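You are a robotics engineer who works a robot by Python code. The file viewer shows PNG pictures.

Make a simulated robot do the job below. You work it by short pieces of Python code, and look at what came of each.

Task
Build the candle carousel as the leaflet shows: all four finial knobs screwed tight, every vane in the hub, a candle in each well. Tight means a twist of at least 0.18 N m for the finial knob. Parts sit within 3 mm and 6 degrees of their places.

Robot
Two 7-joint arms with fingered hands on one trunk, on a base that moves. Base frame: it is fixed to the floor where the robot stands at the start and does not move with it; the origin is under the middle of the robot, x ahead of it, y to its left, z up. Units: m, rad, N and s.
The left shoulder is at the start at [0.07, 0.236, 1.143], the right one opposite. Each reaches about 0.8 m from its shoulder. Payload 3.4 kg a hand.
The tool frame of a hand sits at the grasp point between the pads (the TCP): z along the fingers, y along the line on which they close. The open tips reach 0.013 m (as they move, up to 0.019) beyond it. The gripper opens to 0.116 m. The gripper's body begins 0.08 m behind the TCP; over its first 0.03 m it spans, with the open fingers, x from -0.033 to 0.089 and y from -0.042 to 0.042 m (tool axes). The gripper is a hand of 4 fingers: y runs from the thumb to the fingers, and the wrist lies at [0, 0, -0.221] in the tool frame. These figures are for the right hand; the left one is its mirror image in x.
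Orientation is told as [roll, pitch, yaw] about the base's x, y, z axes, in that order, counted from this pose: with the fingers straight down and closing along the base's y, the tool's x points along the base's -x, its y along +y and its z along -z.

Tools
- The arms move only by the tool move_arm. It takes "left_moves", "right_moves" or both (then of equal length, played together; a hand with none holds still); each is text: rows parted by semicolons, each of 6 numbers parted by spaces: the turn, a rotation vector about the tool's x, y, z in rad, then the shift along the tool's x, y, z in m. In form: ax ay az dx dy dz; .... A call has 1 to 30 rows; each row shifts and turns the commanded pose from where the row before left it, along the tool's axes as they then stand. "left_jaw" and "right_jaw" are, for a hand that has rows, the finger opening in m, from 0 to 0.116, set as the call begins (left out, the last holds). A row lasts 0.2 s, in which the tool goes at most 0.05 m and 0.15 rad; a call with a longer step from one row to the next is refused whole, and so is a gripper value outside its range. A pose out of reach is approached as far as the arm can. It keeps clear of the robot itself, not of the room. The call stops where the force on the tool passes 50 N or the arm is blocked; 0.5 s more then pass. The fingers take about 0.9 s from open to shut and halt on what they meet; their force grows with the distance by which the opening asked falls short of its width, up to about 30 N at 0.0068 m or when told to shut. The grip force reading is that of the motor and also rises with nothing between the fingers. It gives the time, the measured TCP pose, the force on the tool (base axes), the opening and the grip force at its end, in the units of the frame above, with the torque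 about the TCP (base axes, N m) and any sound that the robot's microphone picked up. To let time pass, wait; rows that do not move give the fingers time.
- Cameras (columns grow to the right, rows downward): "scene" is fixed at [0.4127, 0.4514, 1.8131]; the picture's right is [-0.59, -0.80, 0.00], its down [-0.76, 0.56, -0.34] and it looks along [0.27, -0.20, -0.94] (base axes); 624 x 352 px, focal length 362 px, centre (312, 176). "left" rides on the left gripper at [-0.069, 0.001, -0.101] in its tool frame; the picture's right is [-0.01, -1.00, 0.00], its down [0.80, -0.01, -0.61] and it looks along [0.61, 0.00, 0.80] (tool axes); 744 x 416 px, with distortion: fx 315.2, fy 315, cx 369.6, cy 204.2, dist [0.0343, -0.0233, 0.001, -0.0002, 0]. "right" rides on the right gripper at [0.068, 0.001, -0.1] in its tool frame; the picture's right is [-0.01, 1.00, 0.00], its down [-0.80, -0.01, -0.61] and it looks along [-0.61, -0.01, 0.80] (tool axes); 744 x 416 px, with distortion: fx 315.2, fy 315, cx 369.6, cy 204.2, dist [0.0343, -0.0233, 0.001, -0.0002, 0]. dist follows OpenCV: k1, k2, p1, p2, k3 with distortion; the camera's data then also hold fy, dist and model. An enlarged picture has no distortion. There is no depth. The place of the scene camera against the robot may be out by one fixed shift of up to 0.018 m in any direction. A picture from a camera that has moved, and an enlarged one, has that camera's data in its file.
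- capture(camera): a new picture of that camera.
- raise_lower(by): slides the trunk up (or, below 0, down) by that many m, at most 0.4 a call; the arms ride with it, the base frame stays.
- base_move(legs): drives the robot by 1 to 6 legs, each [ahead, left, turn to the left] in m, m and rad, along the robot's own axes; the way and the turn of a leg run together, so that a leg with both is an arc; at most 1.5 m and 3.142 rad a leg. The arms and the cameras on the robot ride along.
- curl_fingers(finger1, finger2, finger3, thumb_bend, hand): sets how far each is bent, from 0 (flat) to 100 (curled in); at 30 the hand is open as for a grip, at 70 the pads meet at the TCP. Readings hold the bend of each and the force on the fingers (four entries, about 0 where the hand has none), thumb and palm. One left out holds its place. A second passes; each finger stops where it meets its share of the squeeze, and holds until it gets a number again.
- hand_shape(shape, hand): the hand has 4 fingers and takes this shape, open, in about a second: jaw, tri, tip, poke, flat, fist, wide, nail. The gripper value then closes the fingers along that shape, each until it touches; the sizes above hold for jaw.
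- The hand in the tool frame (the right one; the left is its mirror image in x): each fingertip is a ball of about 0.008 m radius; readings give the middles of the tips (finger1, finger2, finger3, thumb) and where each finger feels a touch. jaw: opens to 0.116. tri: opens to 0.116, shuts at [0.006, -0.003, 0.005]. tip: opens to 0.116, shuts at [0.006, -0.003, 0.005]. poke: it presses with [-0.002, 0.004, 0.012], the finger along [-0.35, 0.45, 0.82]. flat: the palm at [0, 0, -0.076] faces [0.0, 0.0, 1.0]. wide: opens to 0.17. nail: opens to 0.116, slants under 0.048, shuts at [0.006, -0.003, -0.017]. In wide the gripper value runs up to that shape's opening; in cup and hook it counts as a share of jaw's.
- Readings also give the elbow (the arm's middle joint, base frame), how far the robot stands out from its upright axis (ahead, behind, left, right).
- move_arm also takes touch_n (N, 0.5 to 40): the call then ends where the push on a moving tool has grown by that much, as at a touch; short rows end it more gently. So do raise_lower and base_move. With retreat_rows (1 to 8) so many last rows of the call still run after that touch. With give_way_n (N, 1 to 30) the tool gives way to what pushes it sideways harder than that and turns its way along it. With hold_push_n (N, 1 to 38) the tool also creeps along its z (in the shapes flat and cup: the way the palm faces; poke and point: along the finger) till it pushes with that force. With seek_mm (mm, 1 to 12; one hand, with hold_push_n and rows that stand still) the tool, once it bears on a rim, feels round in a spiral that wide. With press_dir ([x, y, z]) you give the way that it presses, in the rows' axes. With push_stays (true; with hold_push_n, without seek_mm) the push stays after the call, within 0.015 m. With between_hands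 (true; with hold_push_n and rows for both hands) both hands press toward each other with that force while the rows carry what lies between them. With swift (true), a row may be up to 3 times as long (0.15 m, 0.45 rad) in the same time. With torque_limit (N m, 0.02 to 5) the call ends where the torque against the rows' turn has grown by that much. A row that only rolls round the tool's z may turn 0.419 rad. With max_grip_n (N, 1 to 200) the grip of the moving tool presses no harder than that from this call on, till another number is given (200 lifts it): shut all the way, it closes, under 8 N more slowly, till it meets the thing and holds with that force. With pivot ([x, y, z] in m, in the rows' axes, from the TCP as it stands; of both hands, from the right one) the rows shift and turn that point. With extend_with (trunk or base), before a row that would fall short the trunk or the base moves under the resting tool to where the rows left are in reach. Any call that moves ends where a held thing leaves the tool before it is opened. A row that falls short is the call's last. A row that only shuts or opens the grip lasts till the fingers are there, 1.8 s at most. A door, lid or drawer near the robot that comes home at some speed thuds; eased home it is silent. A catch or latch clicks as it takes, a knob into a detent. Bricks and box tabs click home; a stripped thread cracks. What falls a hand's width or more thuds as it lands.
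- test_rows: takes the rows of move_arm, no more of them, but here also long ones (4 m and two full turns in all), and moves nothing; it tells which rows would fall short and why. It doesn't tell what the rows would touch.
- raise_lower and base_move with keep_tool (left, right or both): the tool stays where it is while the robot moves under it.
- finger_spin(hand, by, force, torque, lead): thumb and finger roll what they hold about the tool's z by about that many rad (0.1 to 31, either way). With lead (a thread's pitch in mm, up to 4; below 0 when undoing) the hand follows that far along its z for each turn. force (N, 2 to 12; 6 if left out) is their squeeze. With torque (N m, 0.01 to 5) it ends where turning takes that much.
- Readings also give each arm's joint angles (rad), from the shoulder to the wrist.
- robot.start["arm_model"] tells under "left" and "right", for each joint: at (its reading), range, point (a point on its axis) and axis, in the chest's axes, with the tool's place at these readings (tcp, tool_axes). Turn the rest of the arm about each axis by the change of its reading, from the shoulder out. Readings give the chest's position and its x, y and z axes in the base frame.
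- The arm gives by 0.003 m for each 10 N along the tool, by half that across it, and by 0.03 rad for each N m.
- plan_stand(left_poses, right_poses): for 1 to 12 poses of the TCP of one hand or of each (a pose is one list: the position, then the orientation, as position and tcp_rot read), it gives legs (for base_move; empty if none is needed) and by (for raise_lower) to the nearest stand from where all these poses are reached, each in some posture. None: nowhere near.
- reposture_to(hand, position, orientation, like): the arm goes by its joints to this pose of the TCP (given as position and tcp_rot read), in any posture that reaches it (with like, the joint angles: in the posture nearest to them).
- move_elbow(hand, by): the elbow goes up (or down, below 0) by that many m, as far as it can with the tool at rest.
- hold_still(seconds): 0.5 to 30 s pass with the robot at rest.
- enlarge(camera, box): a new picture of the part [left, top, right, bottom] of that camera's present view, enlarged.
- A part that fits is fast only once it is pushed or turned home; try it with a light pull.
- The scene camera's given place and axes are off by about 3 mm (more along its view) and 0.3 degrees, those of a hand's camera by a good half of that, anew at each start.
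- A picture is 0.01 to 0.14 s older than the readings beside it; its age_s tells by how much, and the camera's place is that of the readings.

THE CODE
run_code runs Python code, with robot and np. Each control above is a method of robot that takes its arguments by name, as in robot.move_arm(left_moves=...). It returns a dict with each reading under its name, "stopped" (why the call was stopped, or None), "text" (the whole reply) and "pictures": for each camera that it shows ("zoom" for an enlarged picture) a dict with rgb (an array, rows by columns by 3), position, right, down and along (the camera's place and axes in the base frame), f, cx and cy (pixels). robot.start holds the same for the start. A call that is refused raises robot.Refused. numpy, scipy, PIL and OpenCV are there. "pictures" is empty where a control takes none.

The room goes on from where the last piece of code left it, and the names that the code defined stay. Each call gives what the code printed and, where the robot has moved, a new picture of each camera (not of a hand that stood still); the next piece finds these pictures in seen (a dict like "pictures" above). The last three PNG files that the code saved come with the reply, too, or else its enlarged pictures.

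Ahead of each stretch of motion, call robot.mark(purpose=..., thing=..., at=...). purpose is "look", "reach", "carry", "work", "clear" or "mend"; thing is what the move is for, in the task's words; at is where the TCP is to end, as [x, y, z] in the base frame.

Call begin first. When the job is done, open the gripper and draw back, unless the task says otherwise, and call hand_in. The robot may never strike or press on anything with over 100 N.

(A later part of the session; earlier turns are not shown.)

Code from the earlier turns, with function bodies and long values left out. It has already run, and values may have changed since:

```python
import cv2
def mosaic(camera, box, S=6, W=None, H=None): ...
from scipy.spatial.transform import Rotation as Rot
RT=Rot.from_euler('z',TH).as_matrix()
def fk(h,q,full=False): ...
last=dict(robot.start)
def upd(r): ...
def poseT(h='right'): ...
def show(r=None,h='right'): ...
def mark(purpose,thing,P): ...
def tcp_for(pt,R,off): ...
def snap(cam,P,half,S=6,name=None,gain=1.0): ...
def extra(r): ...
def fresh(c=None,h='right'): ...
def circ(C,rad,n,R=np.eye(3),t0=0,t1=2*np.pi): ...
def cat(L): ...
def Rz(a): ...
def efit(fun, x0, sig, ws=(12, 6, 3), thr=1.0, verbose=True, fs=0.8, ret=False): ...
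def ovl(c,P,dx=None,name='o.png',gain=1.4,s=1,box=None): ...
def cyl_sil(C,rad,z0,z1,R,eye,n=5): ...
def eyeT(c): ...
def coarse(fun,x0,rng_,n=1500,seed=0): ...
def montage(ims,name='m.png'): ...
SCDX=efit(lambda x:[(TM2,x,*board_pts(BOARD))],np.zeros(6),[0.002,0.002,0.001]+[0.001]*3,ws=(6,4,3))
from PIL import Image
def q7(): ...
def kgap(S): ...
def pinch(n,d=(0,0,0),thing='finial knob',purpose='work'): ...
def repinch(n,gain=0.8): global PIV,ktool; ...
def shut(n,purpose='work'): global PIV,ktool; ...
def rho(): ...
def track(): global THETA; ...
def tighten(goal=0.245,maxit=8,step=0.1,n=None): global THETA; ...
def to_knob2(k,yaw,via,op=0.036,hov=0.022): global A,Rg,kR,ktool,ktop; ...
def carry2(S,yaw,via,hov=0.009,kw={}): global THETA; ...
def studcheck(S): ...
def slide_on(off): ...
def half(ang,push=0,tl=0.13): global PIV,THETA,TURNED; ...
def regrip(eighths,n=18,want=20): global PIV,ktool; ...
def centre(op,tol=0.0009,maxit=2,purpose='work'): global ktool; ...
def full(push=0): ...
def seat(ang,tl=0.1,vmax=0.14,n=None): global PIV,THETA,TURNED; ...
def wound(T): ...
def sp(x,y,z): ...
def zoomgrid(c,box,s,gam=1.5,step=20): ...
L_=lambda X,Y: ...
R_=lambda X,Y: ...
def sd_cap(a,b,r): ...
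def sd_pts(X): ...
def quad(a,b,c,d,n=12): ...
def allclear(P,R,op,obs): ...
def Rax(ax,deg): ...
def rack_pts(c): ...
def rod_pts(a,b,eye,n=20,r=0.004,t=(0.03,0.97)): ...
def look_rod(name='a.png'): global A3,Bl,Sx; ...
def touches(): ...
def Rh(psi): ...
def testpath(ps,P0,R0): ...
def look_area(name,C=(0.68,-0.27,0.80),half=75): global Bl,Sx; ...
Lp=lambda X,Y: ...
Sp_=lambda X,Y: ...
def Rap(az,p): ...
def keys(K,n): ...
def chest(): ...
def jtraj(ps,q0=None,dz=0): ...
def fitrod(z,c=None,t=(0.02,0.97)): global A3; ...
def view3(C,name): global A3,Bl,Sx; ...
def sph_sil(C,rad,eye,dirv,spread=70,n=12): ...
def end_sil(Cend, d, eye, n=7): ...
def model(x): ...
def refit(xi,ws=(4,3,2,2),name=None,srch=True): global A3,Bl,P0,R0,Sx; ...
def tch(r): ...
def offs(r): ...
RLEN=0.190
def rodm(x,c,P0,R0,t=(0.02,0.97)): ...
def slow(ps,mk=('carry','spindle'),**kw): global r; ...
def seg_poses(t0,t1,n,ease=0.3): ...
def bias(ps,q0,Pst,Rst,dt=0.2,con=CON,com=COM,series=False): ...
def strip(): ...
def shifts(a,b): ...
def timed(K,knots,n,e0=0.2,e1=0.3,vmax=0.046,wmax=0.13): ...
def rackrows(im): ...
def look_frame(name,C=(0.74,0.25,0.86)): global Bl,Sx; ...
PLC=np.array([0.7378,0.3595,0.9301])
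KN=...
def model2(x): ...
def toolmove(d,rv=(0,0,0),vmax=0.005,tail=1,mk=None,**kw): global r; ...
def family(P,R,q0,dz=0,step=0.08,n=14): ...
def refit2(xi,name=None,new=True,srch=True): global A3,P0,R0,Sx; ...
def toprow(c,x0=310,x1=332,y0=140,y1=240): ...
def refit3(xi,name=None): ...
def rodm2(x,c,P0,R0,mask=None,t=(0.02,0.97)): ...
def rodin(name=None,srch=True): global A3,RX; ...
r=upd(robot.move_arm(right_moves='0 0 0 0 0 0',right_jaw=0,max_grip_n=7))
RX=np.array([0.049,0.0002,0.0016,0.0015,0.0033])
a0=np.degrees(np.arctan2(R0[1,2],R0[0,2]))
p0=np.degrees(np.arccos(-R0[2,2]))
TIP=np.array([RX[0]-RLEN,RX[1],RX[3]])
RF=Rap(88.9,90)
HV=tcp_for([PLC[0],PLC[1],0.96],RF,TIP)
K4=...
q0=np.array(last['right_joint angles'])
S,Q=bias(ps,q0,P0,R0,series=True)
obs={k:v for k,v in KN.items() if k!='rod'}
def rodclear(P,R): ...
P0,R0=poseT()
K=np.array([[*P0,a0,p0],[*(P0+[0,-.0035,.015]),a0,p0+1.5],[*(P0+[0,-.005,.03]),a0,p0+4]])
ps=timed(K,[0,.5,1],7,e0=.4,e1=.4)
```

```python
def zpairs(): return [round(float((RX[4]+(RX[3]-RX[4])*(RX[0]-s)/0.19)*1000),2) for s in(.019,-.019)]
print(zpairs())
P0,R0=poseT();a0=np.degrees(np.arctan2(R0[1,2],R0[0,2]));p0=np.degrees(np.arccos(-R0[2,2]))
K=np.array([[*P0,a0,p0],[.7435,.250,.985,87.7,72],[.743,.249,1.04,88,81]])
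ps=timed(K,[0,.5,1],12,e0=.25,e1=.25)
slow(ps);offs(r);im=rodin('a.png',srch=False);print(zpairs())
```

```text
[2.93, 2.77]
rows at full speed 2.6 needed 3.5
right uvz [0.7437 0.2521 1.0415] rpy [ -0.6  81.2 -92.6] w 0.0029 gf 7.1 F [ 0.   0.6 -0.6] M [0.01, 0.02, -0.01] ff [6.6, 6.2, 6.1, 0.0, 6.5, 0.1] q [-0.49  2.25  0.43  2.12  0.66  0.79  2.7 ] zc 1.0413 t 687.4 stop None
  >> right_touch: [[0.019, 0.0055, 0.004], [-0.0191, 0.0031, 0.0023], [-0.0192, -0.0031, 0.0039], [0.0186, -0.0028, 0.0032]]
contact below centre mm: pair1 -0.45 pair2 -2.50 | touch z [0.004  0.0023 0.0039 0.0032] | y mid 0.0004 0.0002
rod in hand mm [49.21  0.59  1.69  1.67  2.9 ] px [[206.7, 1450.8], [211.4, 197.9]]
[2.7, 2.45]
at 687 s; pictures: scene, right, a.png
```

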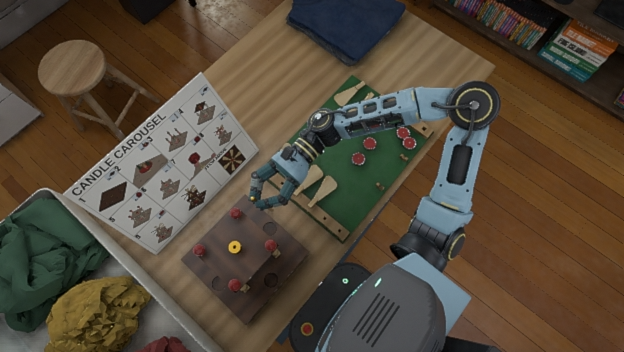

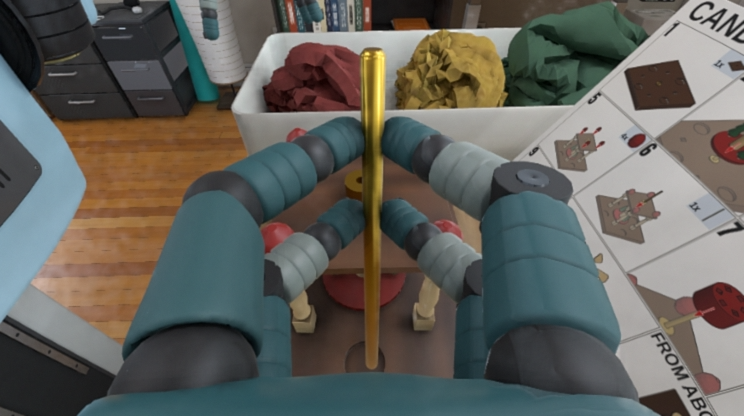

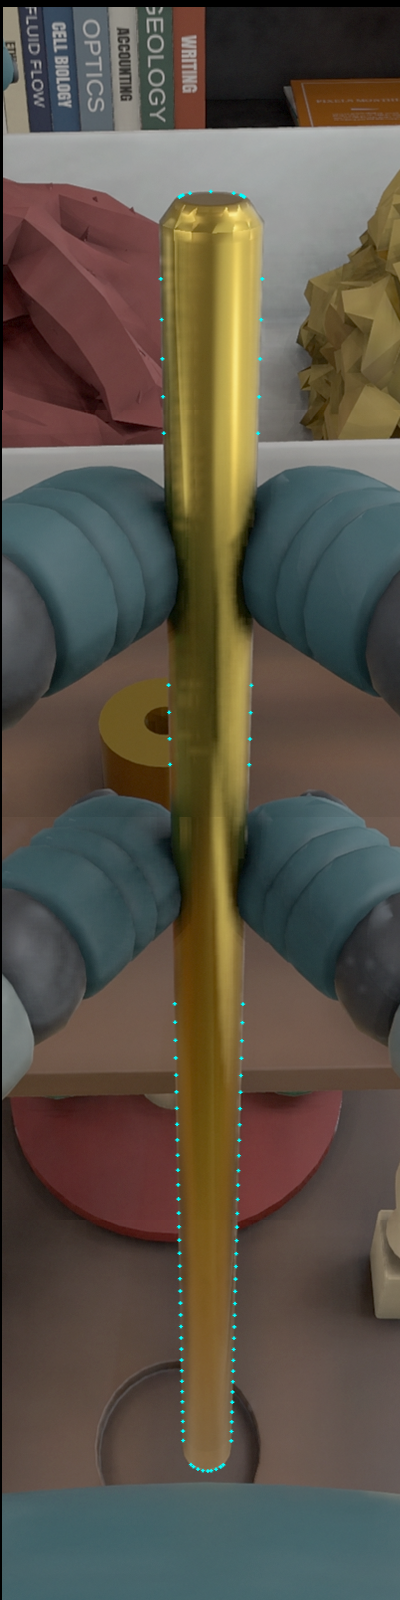

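```python
def rodR(az=88.9):
    d=np.array([RLEN,RX[2]-RX[1],RX[4]-RX[3]]);d/=np.linalg.norm(d);return Rap(az,90)@Rot.from_rotvec(np.cross(d,[1,0,0])).as_matrix()
P0,R0=poseT();a0=np.degrees(np.arctan2(R0[1,2],R0[0,2]));p0=np.degrees(np.arccos(-R0[2,2]))
TIP=np.array([RX[0]-RLEN,RX[1],RX[3]]);RF=rodR();HV=tcp_for([PLC[0],PLC[1],0.957],RF,TIP)
K=np.array([[*P0,a0,p0],[.742,.263,1.092,88.4,87],[.739,.315,1.107,88.9,90],[*HV,88.9,90]])
ps=timed(K,[0,.55,1.1,1.6],15,e0=.2,e1=.35)
dR=Rot.from_matrix(Rap(88.9,90).T@RF).as_rotvec();d0=Rot.from_matrix(Rap(a0,p0).T@R0).as_rotvec()
ps=[(P,R@Rot.from_rotvec(dR*k+d0*(1-k)).as_matrix()) for (P,R),k in zip(ps,np.linspace(0,1,len(ps)+1)[1:])]
print([rodclear(P,R)[:2] for P,R in ps]);print(bias(ps,np.array(last['right_joint angles']),P0,R0))
assert min(rodclear(P,R)[1] for P,R in ps)>4
slow(ps);offs(r);im=rodin('a.png',srch=False);print(zpairs())
L=snap('left',[PLC[0],PLC[1],0.955],(28,28),name='b.png');Sx=snap('scene',[PLC[0],PLC[1],0.98],(36,30),name='c.png')
```

```text
rows at full speed 3.3 needed 4.6
[('plate', np.float64(46.0)), ('plate', np.float64(45.3)), ('plate', np.float64(42.8)), ('plate', np.float64(37.6)), ('plate', np.float64(32.4)), ('plate', np.float64(27.7)), ('plate', np.float64(27.1)), ('plate', np.float64(30.3)), ('plate', np.float64(32.0)), ('bush', np.float64(21.3)), ('bush', np.float64(13.1)), ('bush', np.float64(9.5)), ('bush', np.float64(7.1)), ('bush', np.float64(5.5)), ('bush', np.float64(4.9))]
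[0.0067 0.0282 0.001 ]
right uvz [0.7383 0.3582 1.0969] rpy [169.7  89.8  78.6] w 0.0029 gf 7.0 F [-1.  -0.8 -1. ] M [0.01, -0.04, -0.01] ff [6.0, 6.5, 6.9, 0.0, 5.6, 0.0] q [-0.75  2.42  0.85  2.09  1.06  0.6   2.47] zc 1.0437 t 690.9 stop None
  >> right_touch: [[0.0195, 0.0038, 0.0033], [-0.0182, 0.0046, 0.0029], [-0.0184, -0.0029, 0.0029], [0.019, -0.0032, 0.0029]]
contact below centre mm: pair1 -1.30 pair2 -1.95 | touch z [0.0033 0.0029 0.0029 0.0029] | y mid 0.0003 0.0008
rod in hand mm [49.22  2.78  1.13  2.15  3.3 ] px [[219.8, 1447.8], [204.0, 196.6]]
[3.12, 2.89]
at 691 s; pictures: scene, right, a.png, b.png, c.png
```

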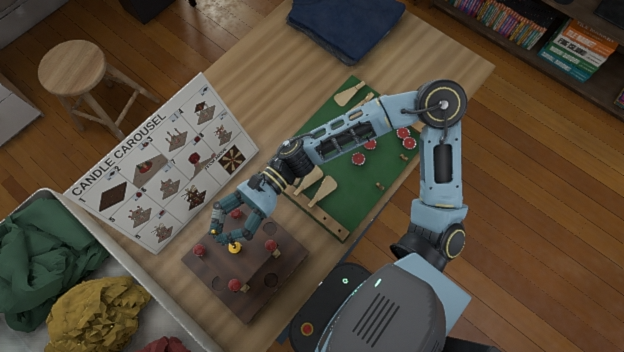

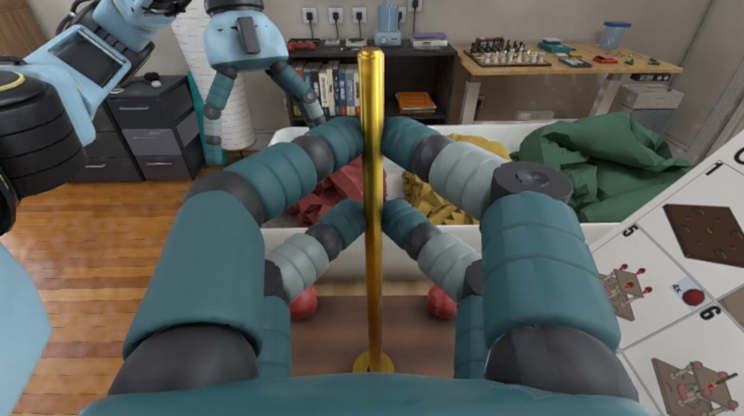

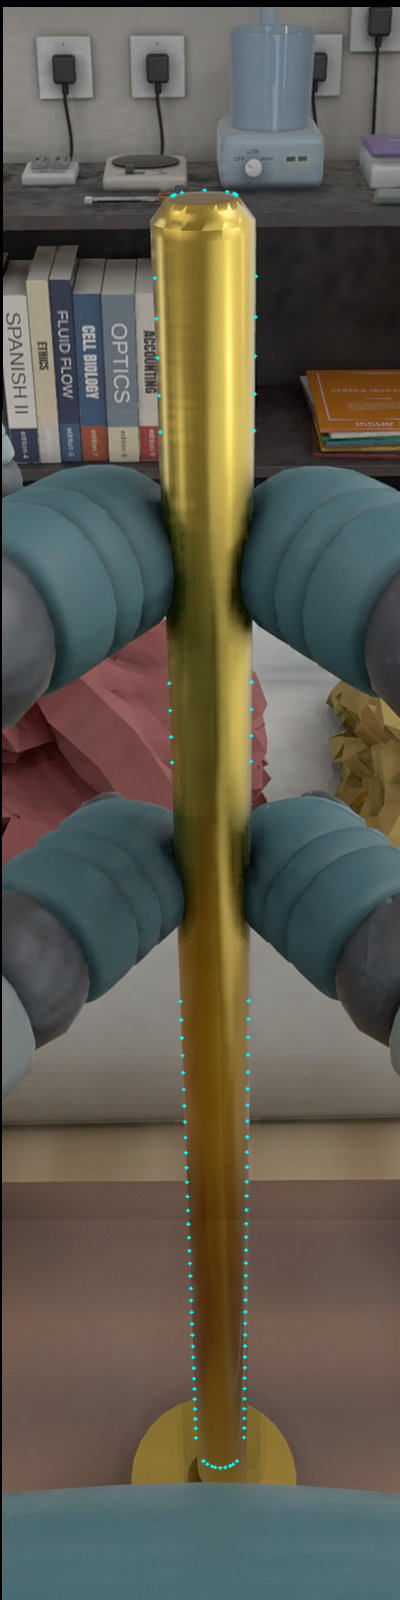

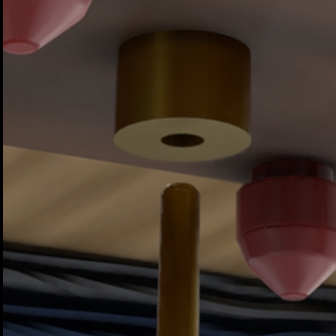

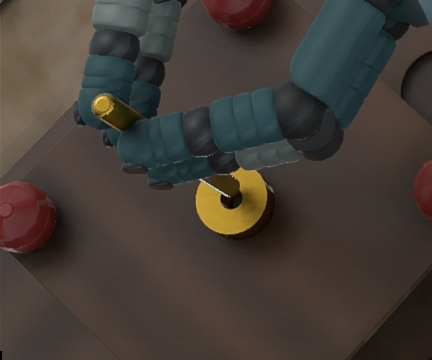

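```python
T3=mosaic('right',[345,335,405,385],S=6);T3['kind']='right'
L=snap('left',[PLC[0],PLC[1],0.955],(24,24),S=6);Sx=snap('scene',[PLC[0],PLC[1],0.955],(14,14),S=6)
def big(c,k,g=1.0): return cv2.resize(np.clip((c['rgb']/255.)**(1/g)*255,0,255).astype(np.uint8),None,fx=k,fy=k,interpolation=cv2.INTER_CUBIC)
Image.fromarray(big(T3,3,1.3)).save('a.png');Image.fromarray(big(L,3,1.8)).save('b.png');Image.fromarray(big(Sx,5)).save('c.png')
print(SCDX)
```

```text
[ 0.0001 -0.0003 -0.0019 -0.0002  0.0004 -0.0008]
at 691 s; pictures: a.png, b.png, c.png
```

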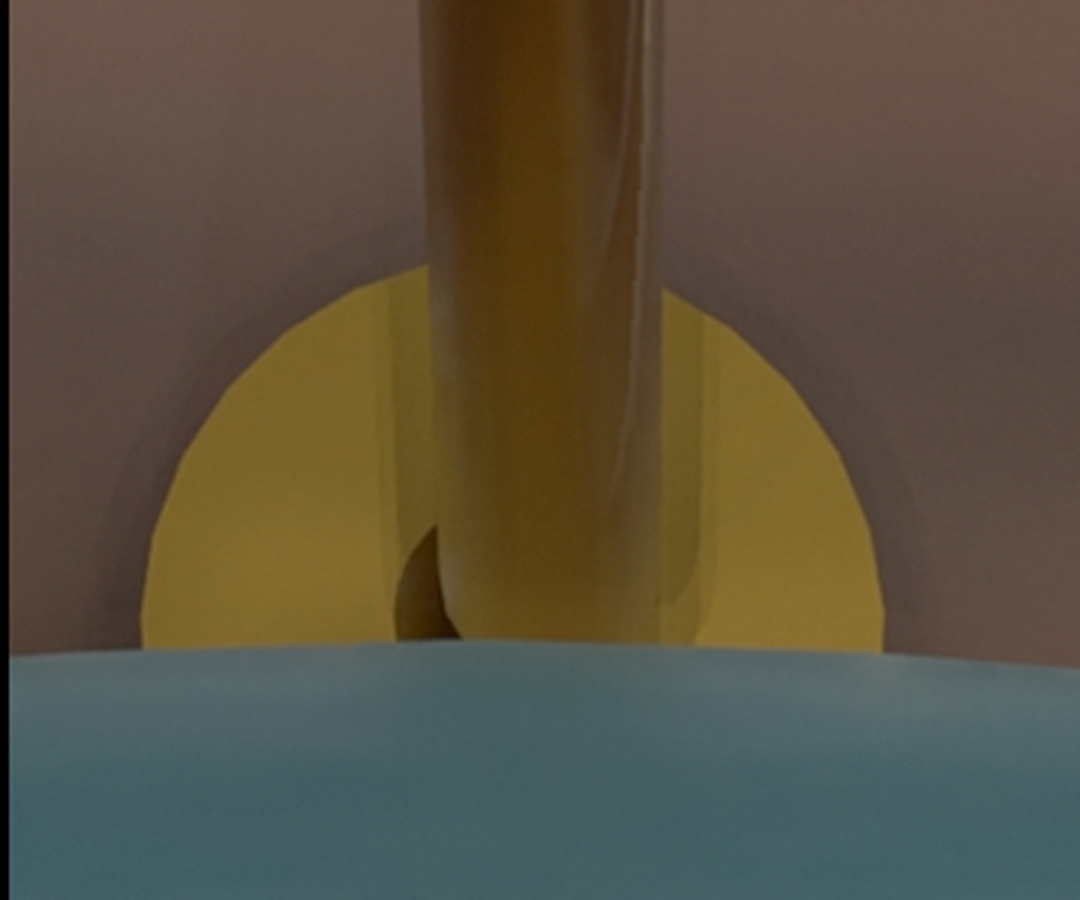

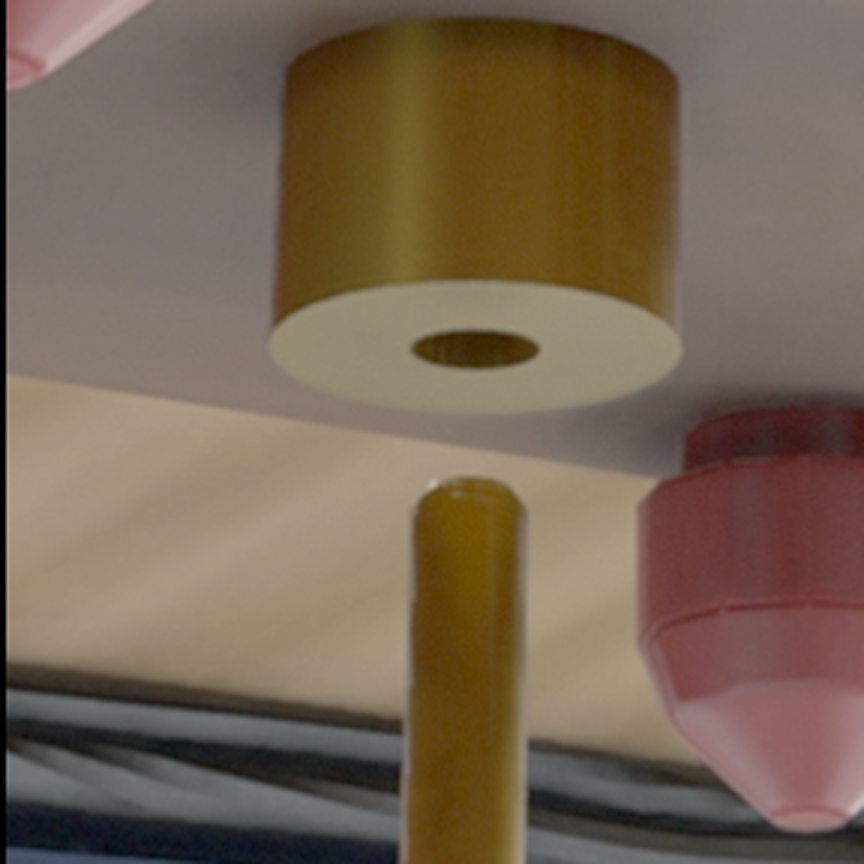

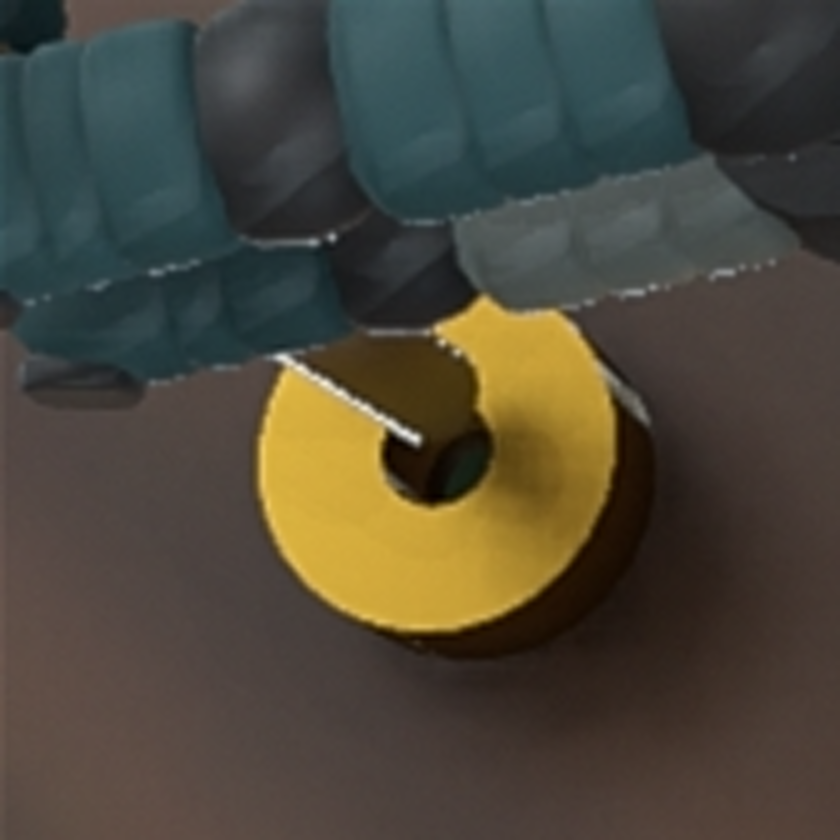

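```python
BT=np.array([PLC[0],PLC[1],0.948])
def bushfit(c,arc=(0,2*np.pi),x0=(0,0,0),R=0.014):
    # shift of the camera (3) that puts the bush's rims on their edges
    e=eyeT(c)
    def f(x):
        Lq=[circ(BT,R,40,t0=arc[0],t1=arc[1])]
        if c['kind']=='left': Lq+=[circ(BT,0.0042,16),cyl_sil(BT,R,-0.016,-0.002,np.eye(3),e,6)]
        return [(c,np.r_[x,0,0,0],*cat(Lq))]
    x=coarse(f,x0,(.006,.006,.006 if c['kind']=='left' else 0),n=900)
    x=efit(f,x,[.004,.004,.004 if c['kind']=='left' else 1e-5],ws=(4,3,2),verbose=False);return np.r_[x,0,0,0]
L=snap('left',[PLC[0],PLC[1],1.02],(30,85),S=6);Sx=snap('scene',[PLC[0],PLC[1],1.04],(34,30),S=6)
A3=mosaic('right',[320,0,420,400],S=4);A3['kind']='right';fresh(A3);P0,R0=poseT()
dL=bushfit(L);dS=bushfit(Sx);dA=bushfit(A3,arc=(0.1,np.pi-0.1));print(dL*1000,dS*1000,dA*1000)
def m3(x):
    a=np.array([x[0],x[1],x[2]]);d=np.array([x[3],x[4],1]);d/=np.linalg.norm(d);b=a+d*RLEN;o=[]
    e=eyeT(L)+dL[:3];o.append((L,dL,*cat([rod_pts(a,b,e,30,0.00395,t=(.02,.55)),end_sil(a,-d,e,9)])))
    e=eyeT(Sx)+dS[:3];o.append((Sx,dS,*cat([rod_pts(a,b,e,6,0.00395,t=(.01,.08)),rod_pts(a,b,e,6,0.00395,t=(.9,.98)),end_sil(a,-d,e,9),end_sil(b,d,e,9)])))
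    e=eyeT(A3)+dA[:3];o.append((A3,dA,*cat([rod_pts(a,b,e,24,0.00395,t=(.02,.5)),rod_pts(a,b,e,5,0.00395,t=(.92,.98)),end_sil(b,d,e,9)])))
    return o
x=coarse(m3,[BT[0]+.001,BT[1]-.002,.957,0,0.02],(.002,.004,.003,.015,.03),n=3000)
x=efit(m3,x,[.002,.002,.002,.02,.02],ws=(4,3,2));print('tip-bush mm',((x[:3]-BT)*1000).round(2),'lean deg',np.degrees(x[3:]).round(2));XR=x
o=m3(x);montage([ovl(q[0],np.vstack([q[2],circ(BT,.014,30)[0]]),q[1],None,s=s) for q,s in zip(o,(1.3,2,1))],'a.png')
d=np.array([x[3],x[4],1]);d/=np.linalg.norm(d);a=x[:3]-dA[:3];print('in tool',(R0.T@(a-P0)*1000).round(2),(R0.T@(a+d*RLEN-P0)*1000).round(2))
```

```text
[-3.8232  2.5628  0.8806  0.      0.      0.    ] [-1.0358 -0.8591 -0.      0.      0.      0.    ] [-1.1587 -0.3541  0.      0.      0.      0.    ]
efit n 154 inl 117 med 0.56
tip-bush mm [ 1.36 -2.84  7.98] lean deg [-0.75  1.11]
in tool [-140.56    3.14   -1.73] [49.38  1.03  2.74]
at 691 s; pictures: a.png
```

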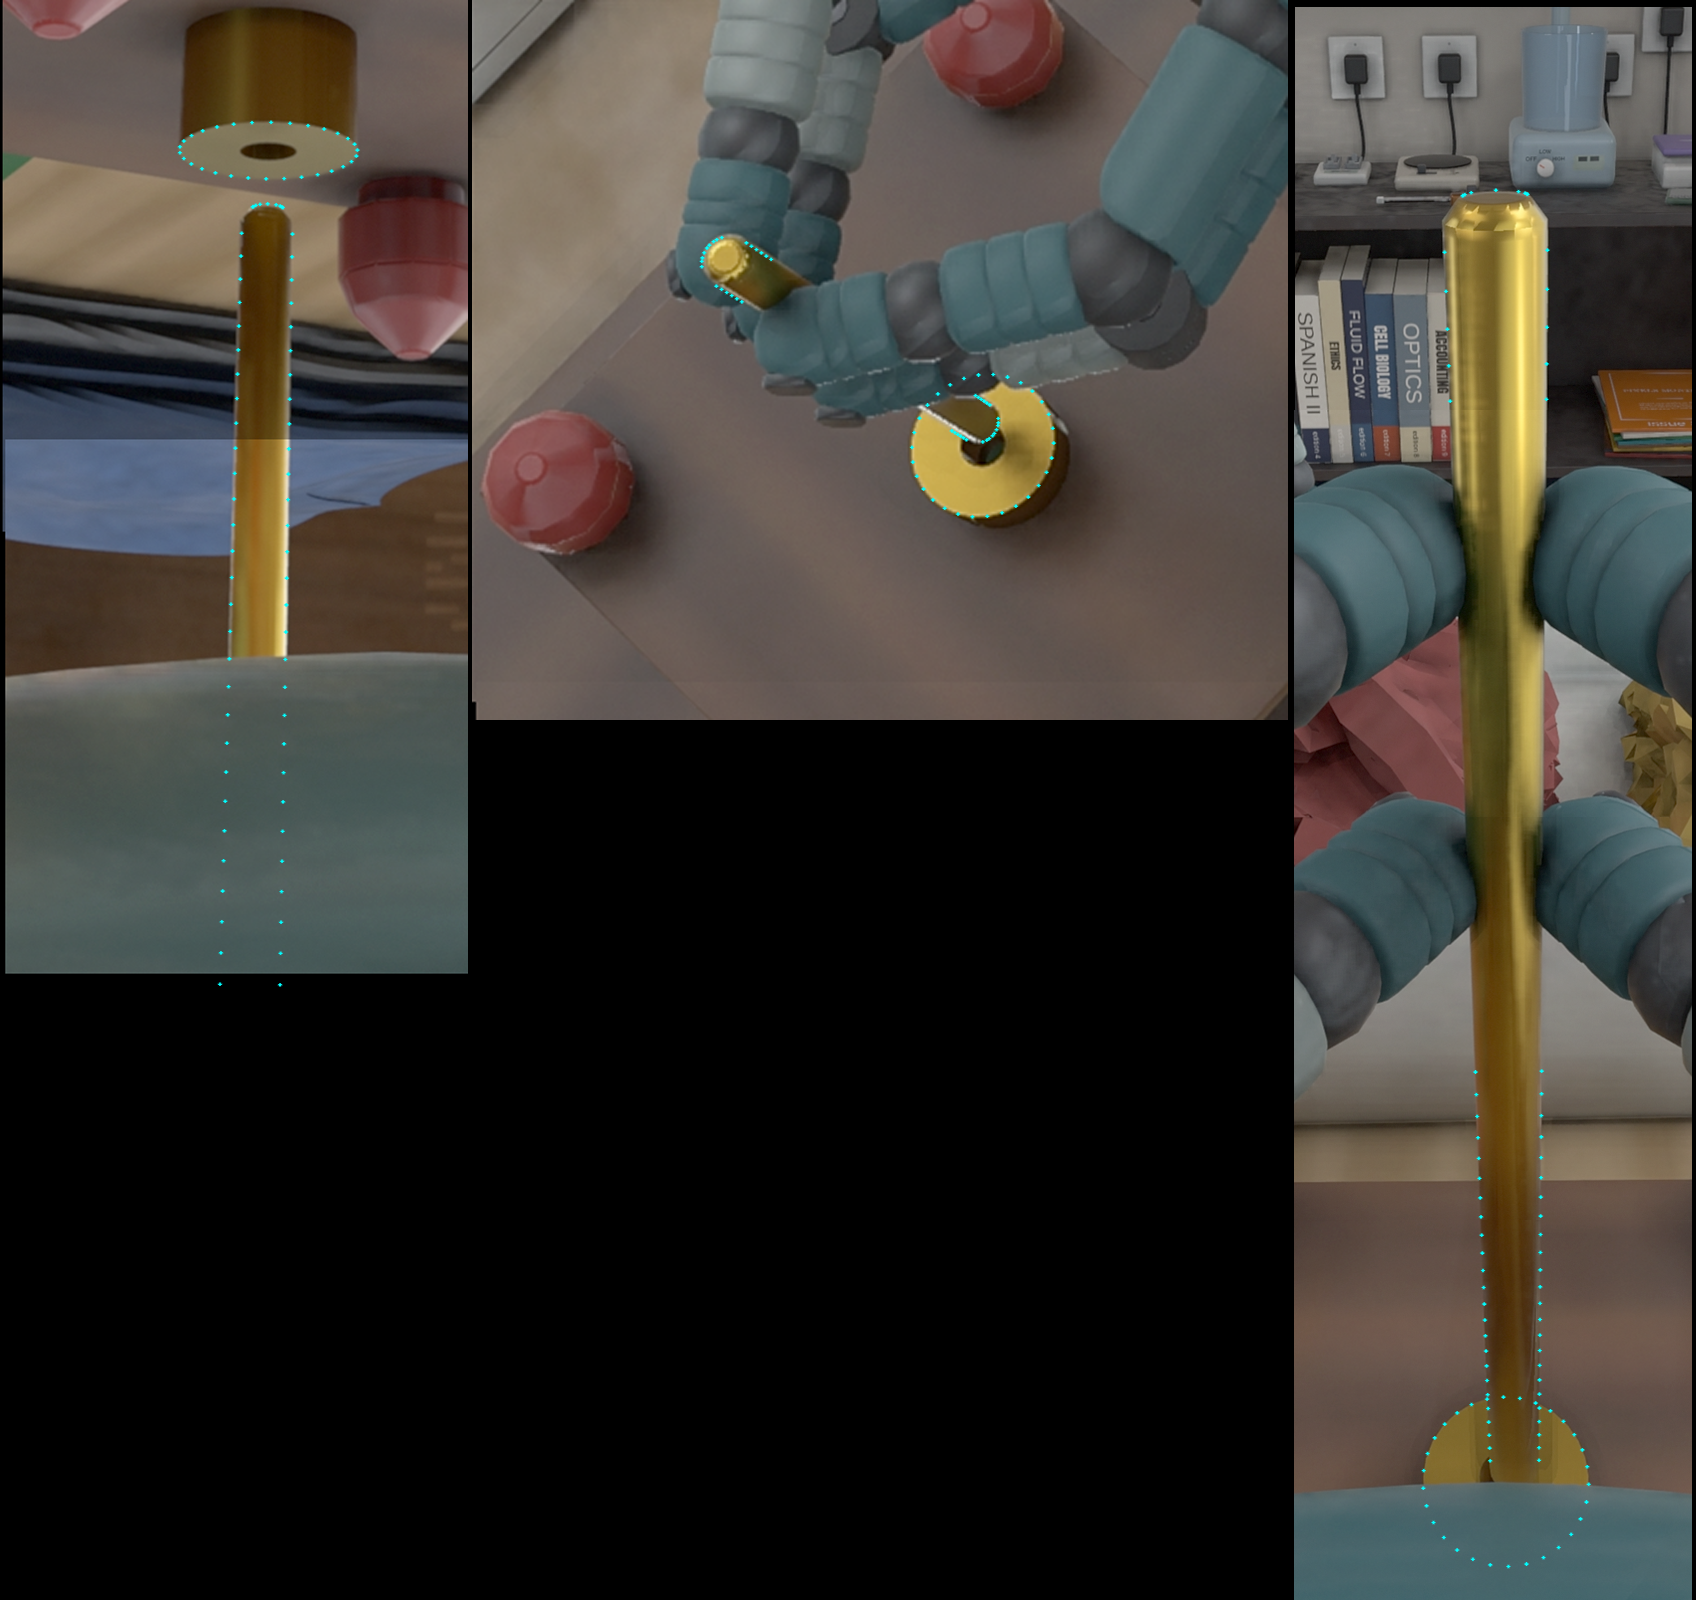

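```python
q0=np.array(last['right_joint angles']);print(q0,last['right_fingertips'],last['right_bend'])
print('last dirs',(Q[-1]-Q[-5]).round(4))
Qa=jtraj([(P0,R0)],q0)[0,:7]
for nm,dP,yaw in (('lat',[-.0014,.0031,-.003],0),('down',[0,0,-.01],0),('both',[-.0014,.0031,-.008],0),('yaw+1',[0,0,0],1)):
    Rr=Rz(yaw)@R0 if yaw else R0
    print(nm,((jtraj([(P0+dP,Rr)],Qa)[0,:7]-Qa)*1000).round(1))
# tip motion per mrad of each joint (mm)
C,Ax=chest()
def tipw(q):
    P,R=fk('right',q);return RT.T@(C+Ax@(P+R@[-.1406,.003,-.0017]))
print(np.array([(tipw(Qa+0.001*np.eye(7)[i])-tipw(Qa))*1000 for i in range(7)]).round(2))
```

```text
[-0.747  2.417  0.846  2.093  1.063  0.604  2.468] [[0.0191, 0.0099, 0.0034], [-0.0197, 0.0098, 0.0059], [-0.0182, -0.0082, 0.0038], [0.0191, -0.0093, 0.0054]] [69.0, 69.0, 70.0, 69.0]
last dirs [-0.0395  0.0301  0.0389 -0.0058  0.0393 -0.0288 -0.0425]
lat [-13.7   4.3   9.4   4.2  11.2  -9.2 -18.7]
down [-28.5  -2.3  -0.    5.6   3.7  -2.  -34.3]
both [-28.7   2.9  10.1   7.3  13.9 -10.9 -37.3]
yaw+1 [-392.2  139.4  338.9 -533.1 -704.9  834.5  541.1]
[[ 0.09 -0.    0.34]
 [-0.2   0.17 -0.21]
 [-0.1   0.23  0.37]
 [-0.5   0.09 -0.2 ]
 [-0.04  0.06  0.09]
 [-0.17  0.09  0.14]
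 [-0.14  0.   -0.  ]]
at 691 s; pictures: none, as the robot has not moved
```

```python
def rodmove(xr,tgt,n,lean=1.0,tail=0):
    P0,R0=poseT();tip=xr[:3]-dA[:3];d=np.array([xr[3],xr[4],1]);d/=np.linalg.norm(d);w=np.cross(d,[0,0,1])*lean;dT=np.array(tgt)-xr[:3]
    t=np.arange(1,n+1)/n;s=t*t*(3-2*t) if n>3 else t
    ps=[]
    for k in s:
        Q_=Rot.from_rotvec(w*k).as_matrix();ps.append((tip+dT*k+Q_@(P0-tip),Q_@R0))
    return ps+[ps[-1]]*tail
def rodmeas(x0,name='a.png',rng=(.002,.003,.002,.012,.02),tl=(.02,.36),ta=(.02,.5),ends=True):
    global L,Sx,A3,P0,R0,dL,dS,dA,XR
    L=snap('left',[PLC[0],PLC[1],1.0],(30,70),S=6);Sx=snap('scene',[PLC[0],PLC[1],1.04],(34,30),S=6)
    A3=mosaic('right',[320,0,420,400],S=4);A3['kind']='right';fresh(A3);P0,R0=poseT()
    dL=bushfit(L,x0=dL[:3]);dA=bushfit(A3,arc=(0.1,np.pi-0.1),x0=dA[:3])
    def m3(x):
        a=np.array([x[0],x[1],x[2]]);d=np.array([x[3],x[4],1]);d/=np.linalg.norm(d);b=a+d*RLEN;o=[]
        e=eyeT(L)+dL[:3];o.append((L,dL,*cat([rod_pts(a,b,e,24,0.00395,t=tl)]+([end_sil(a,-d,e,9)] if ends else []))))
        e=eyeT(Sx)+dS[:3];o.append((Sx,dS,*cat([rod_pts(a,b,e,6,0.00395,t=(.9,.98)),end_sil(b,d,e,9)]+([rod_pts(a,b,e,6,0.00395,t=(.01,.08))] if ends else []))))
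        e=eyeT(A3)+dA[:3];o.append((A3,dA,*cat([rod_pts(a,b,e,24,0.00395,t=ta),rod_pts(a,b,e,5,0.00395,t=(.92,.98)),end_sil(b,d,e,9)])))
        return o
    x=coarse(m3,x0,rng,n=3000);x=efit(m3,x,[.002,.002,.002,.02,.02],ws=(4,3,2));XR=x
    print('dL,dA',(dL[:3]*1000).round(1),(dA[:3]*1000).round(1),'tip-bush mm',((x[:3]-BT)*1000).round(2),'lean deg',np.degrees(x[3:]).round(2))
    o=m3(x);montage([ovl(q[0],np.vstack([q[2],circ(BT,.014,30)[0]]),q[1],None,s=s) for q,s in zip(o,(1.5,2,1))],name)
    d=np.array([x[3],x[4],1]);d/=np.linalg.norm(d);a=x[:3]-dA[:3];print('in tool',(R0.T@(a-P0)*1000).round(2),(R0.T@(a+d*RLEN-P0)*1000).round(2))
ps=rodmove(XR,BT+[0,0.0002,0.002],3)
slow(ps);offs(r);rodmeas([*(BT+[0,0,.002]),0,0])
```

```text
right uvz [0.7376 0.3591 1.0929] rpy [-148.2   88.8  120.5] w 0.0039 gf 7.3 F [ 0.2  0.1 -1.4] M [-0.01, -0.01, 0.03] ff [5.9, 6.7, 6.6, 0.0, 5.9, 0.1] q [-0.78  2.42  0.85  2.09  1.08  0.61  2.44] zc 1.0437 t 691.9 stop None
  >> right_touch: [[0.0181, 0.0043, 0.0032], [-0.019, 0.0045, 0.0019], [-0.0186, -0.0027, 0.0033], [0.0192, -0.0028, 0.0033]]
contact below centre mm: pair1 -0.25 pair2 -1.20 | touch z [0.0032 0.0019 0.0033 0.0033] | y mid 0.0006 0.0006
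efit n 152 inl 99 med 0.58
dL,dA [-4.   3.1  1.1] [-0.5  1.8  0. ] tip-bush mm [-1.4  -0.68  1.36] lean deg [0.72 0.34]
in tool [-141.68    0.95   -2.34] [48.27  1.48  2.32]
at 692 s; pictures: scene, right, a.png
```

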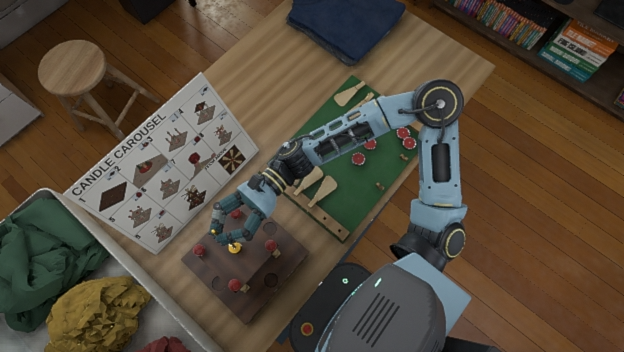

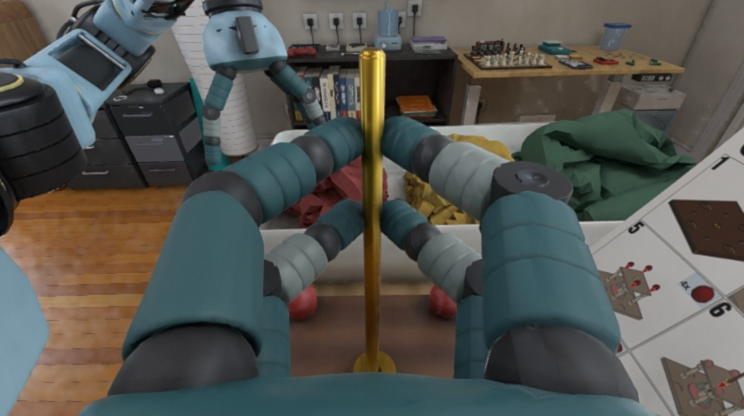

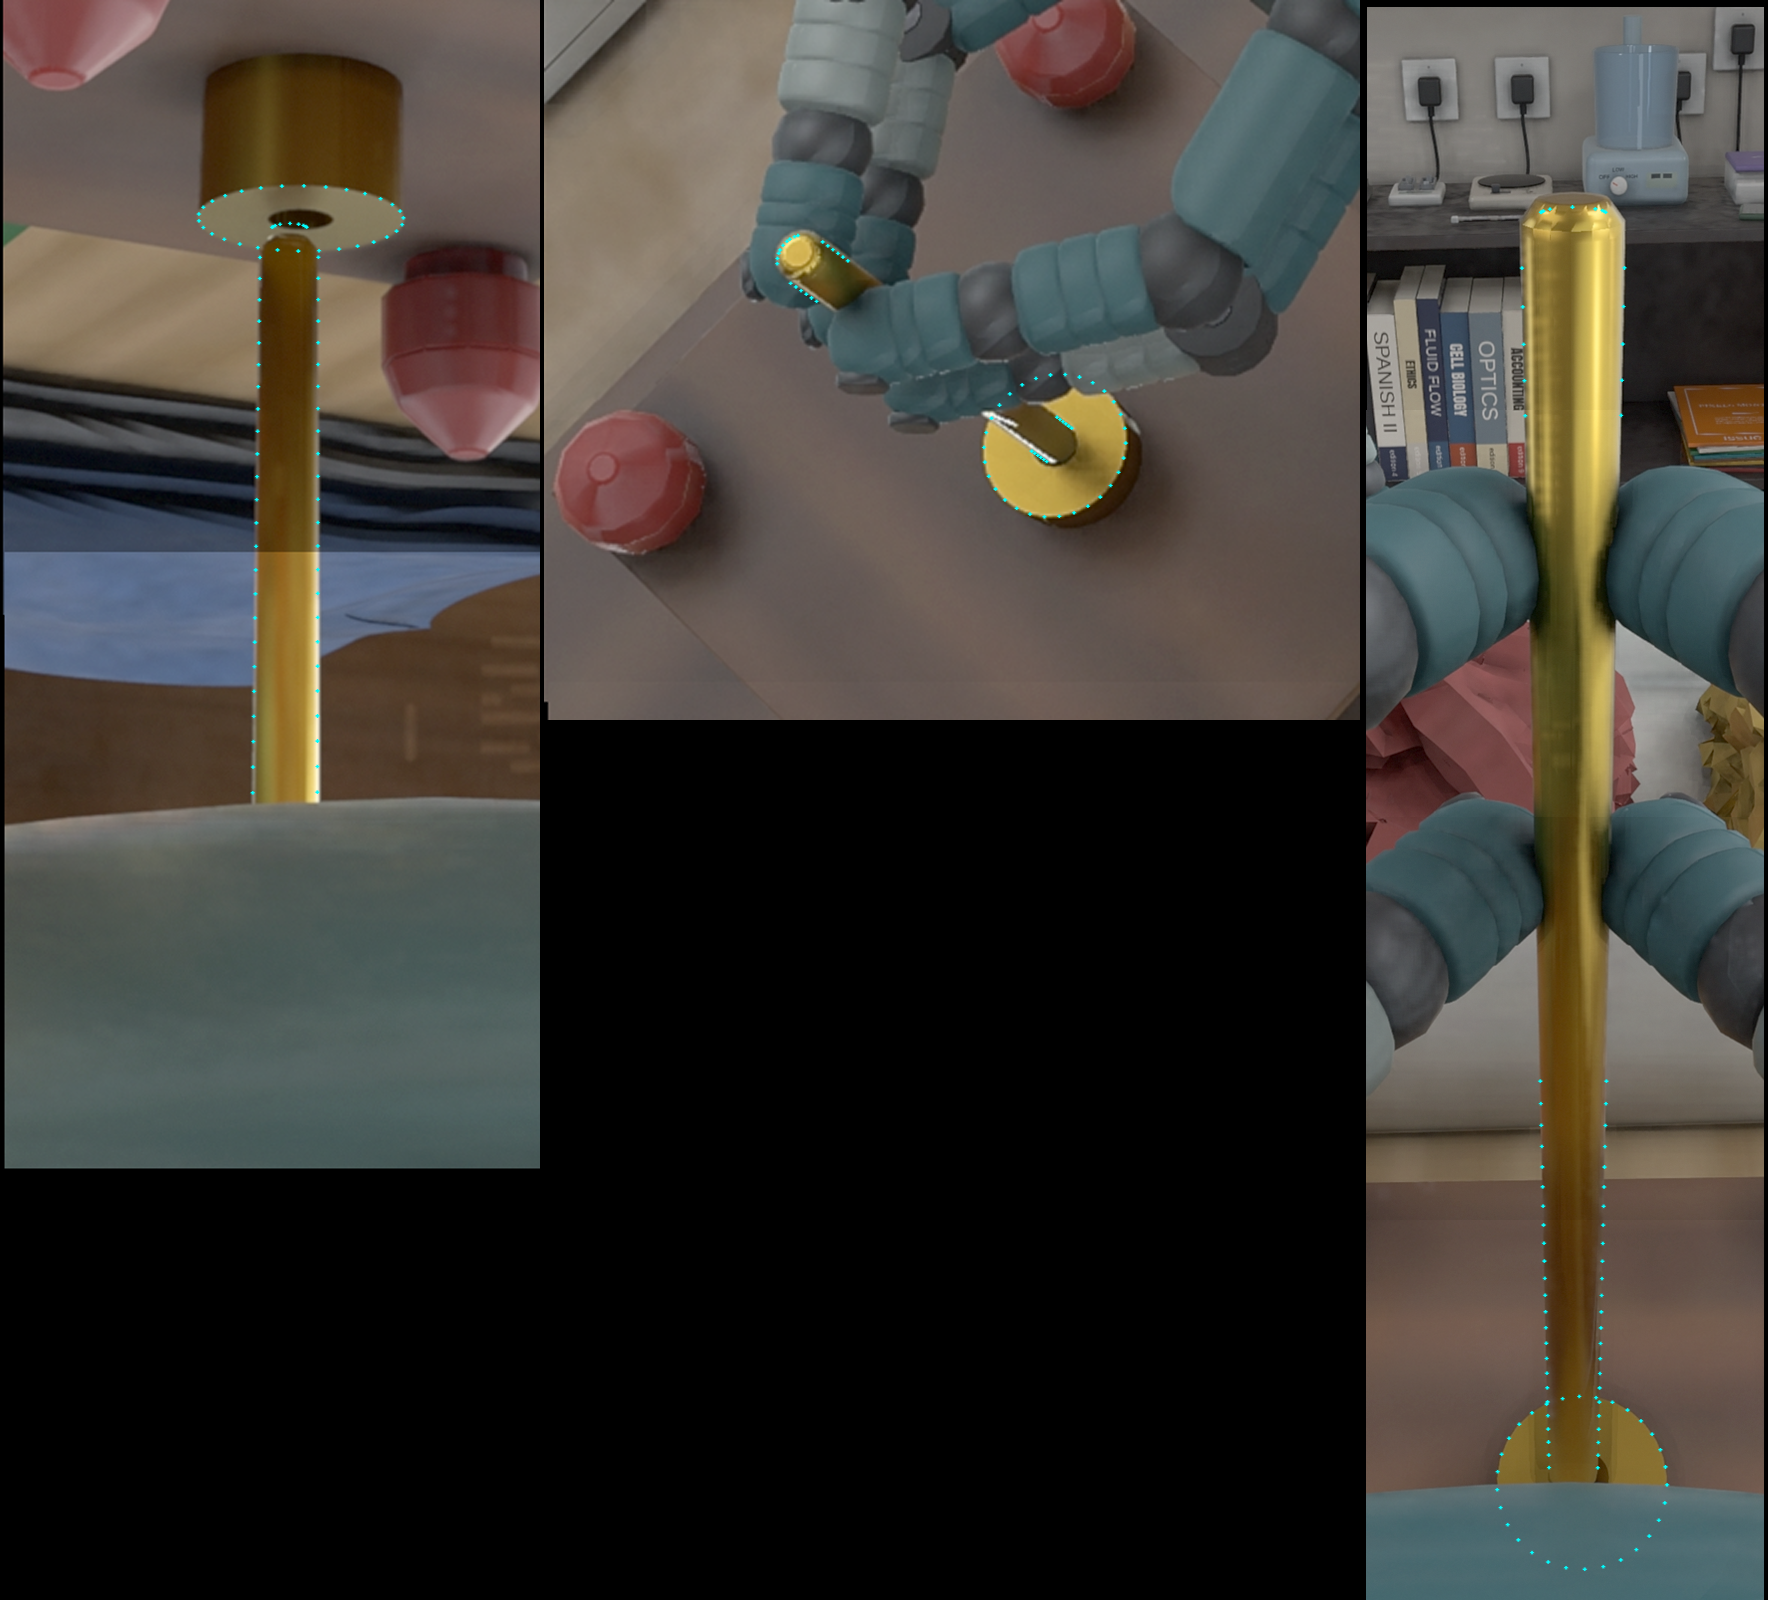

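```python
rodmeas([*(BT+[-.0014,-.0006,.0028]),0.012,0.006],rng=(.0005,.001,.0004,.004,.01))
```

```text
efit n 154 inl 105 med 0.66
dL,dA [-4.8  5.   1.8] [-0.5  1.8  0. ] tip-bush mm [-1.36 -0.2   3.16] lean deg [0.71 0.2 ]
in tool [-139.88    0.96   -1.83] [50.07  1.45  2.37]
at 692 s; pictures: a.png
```

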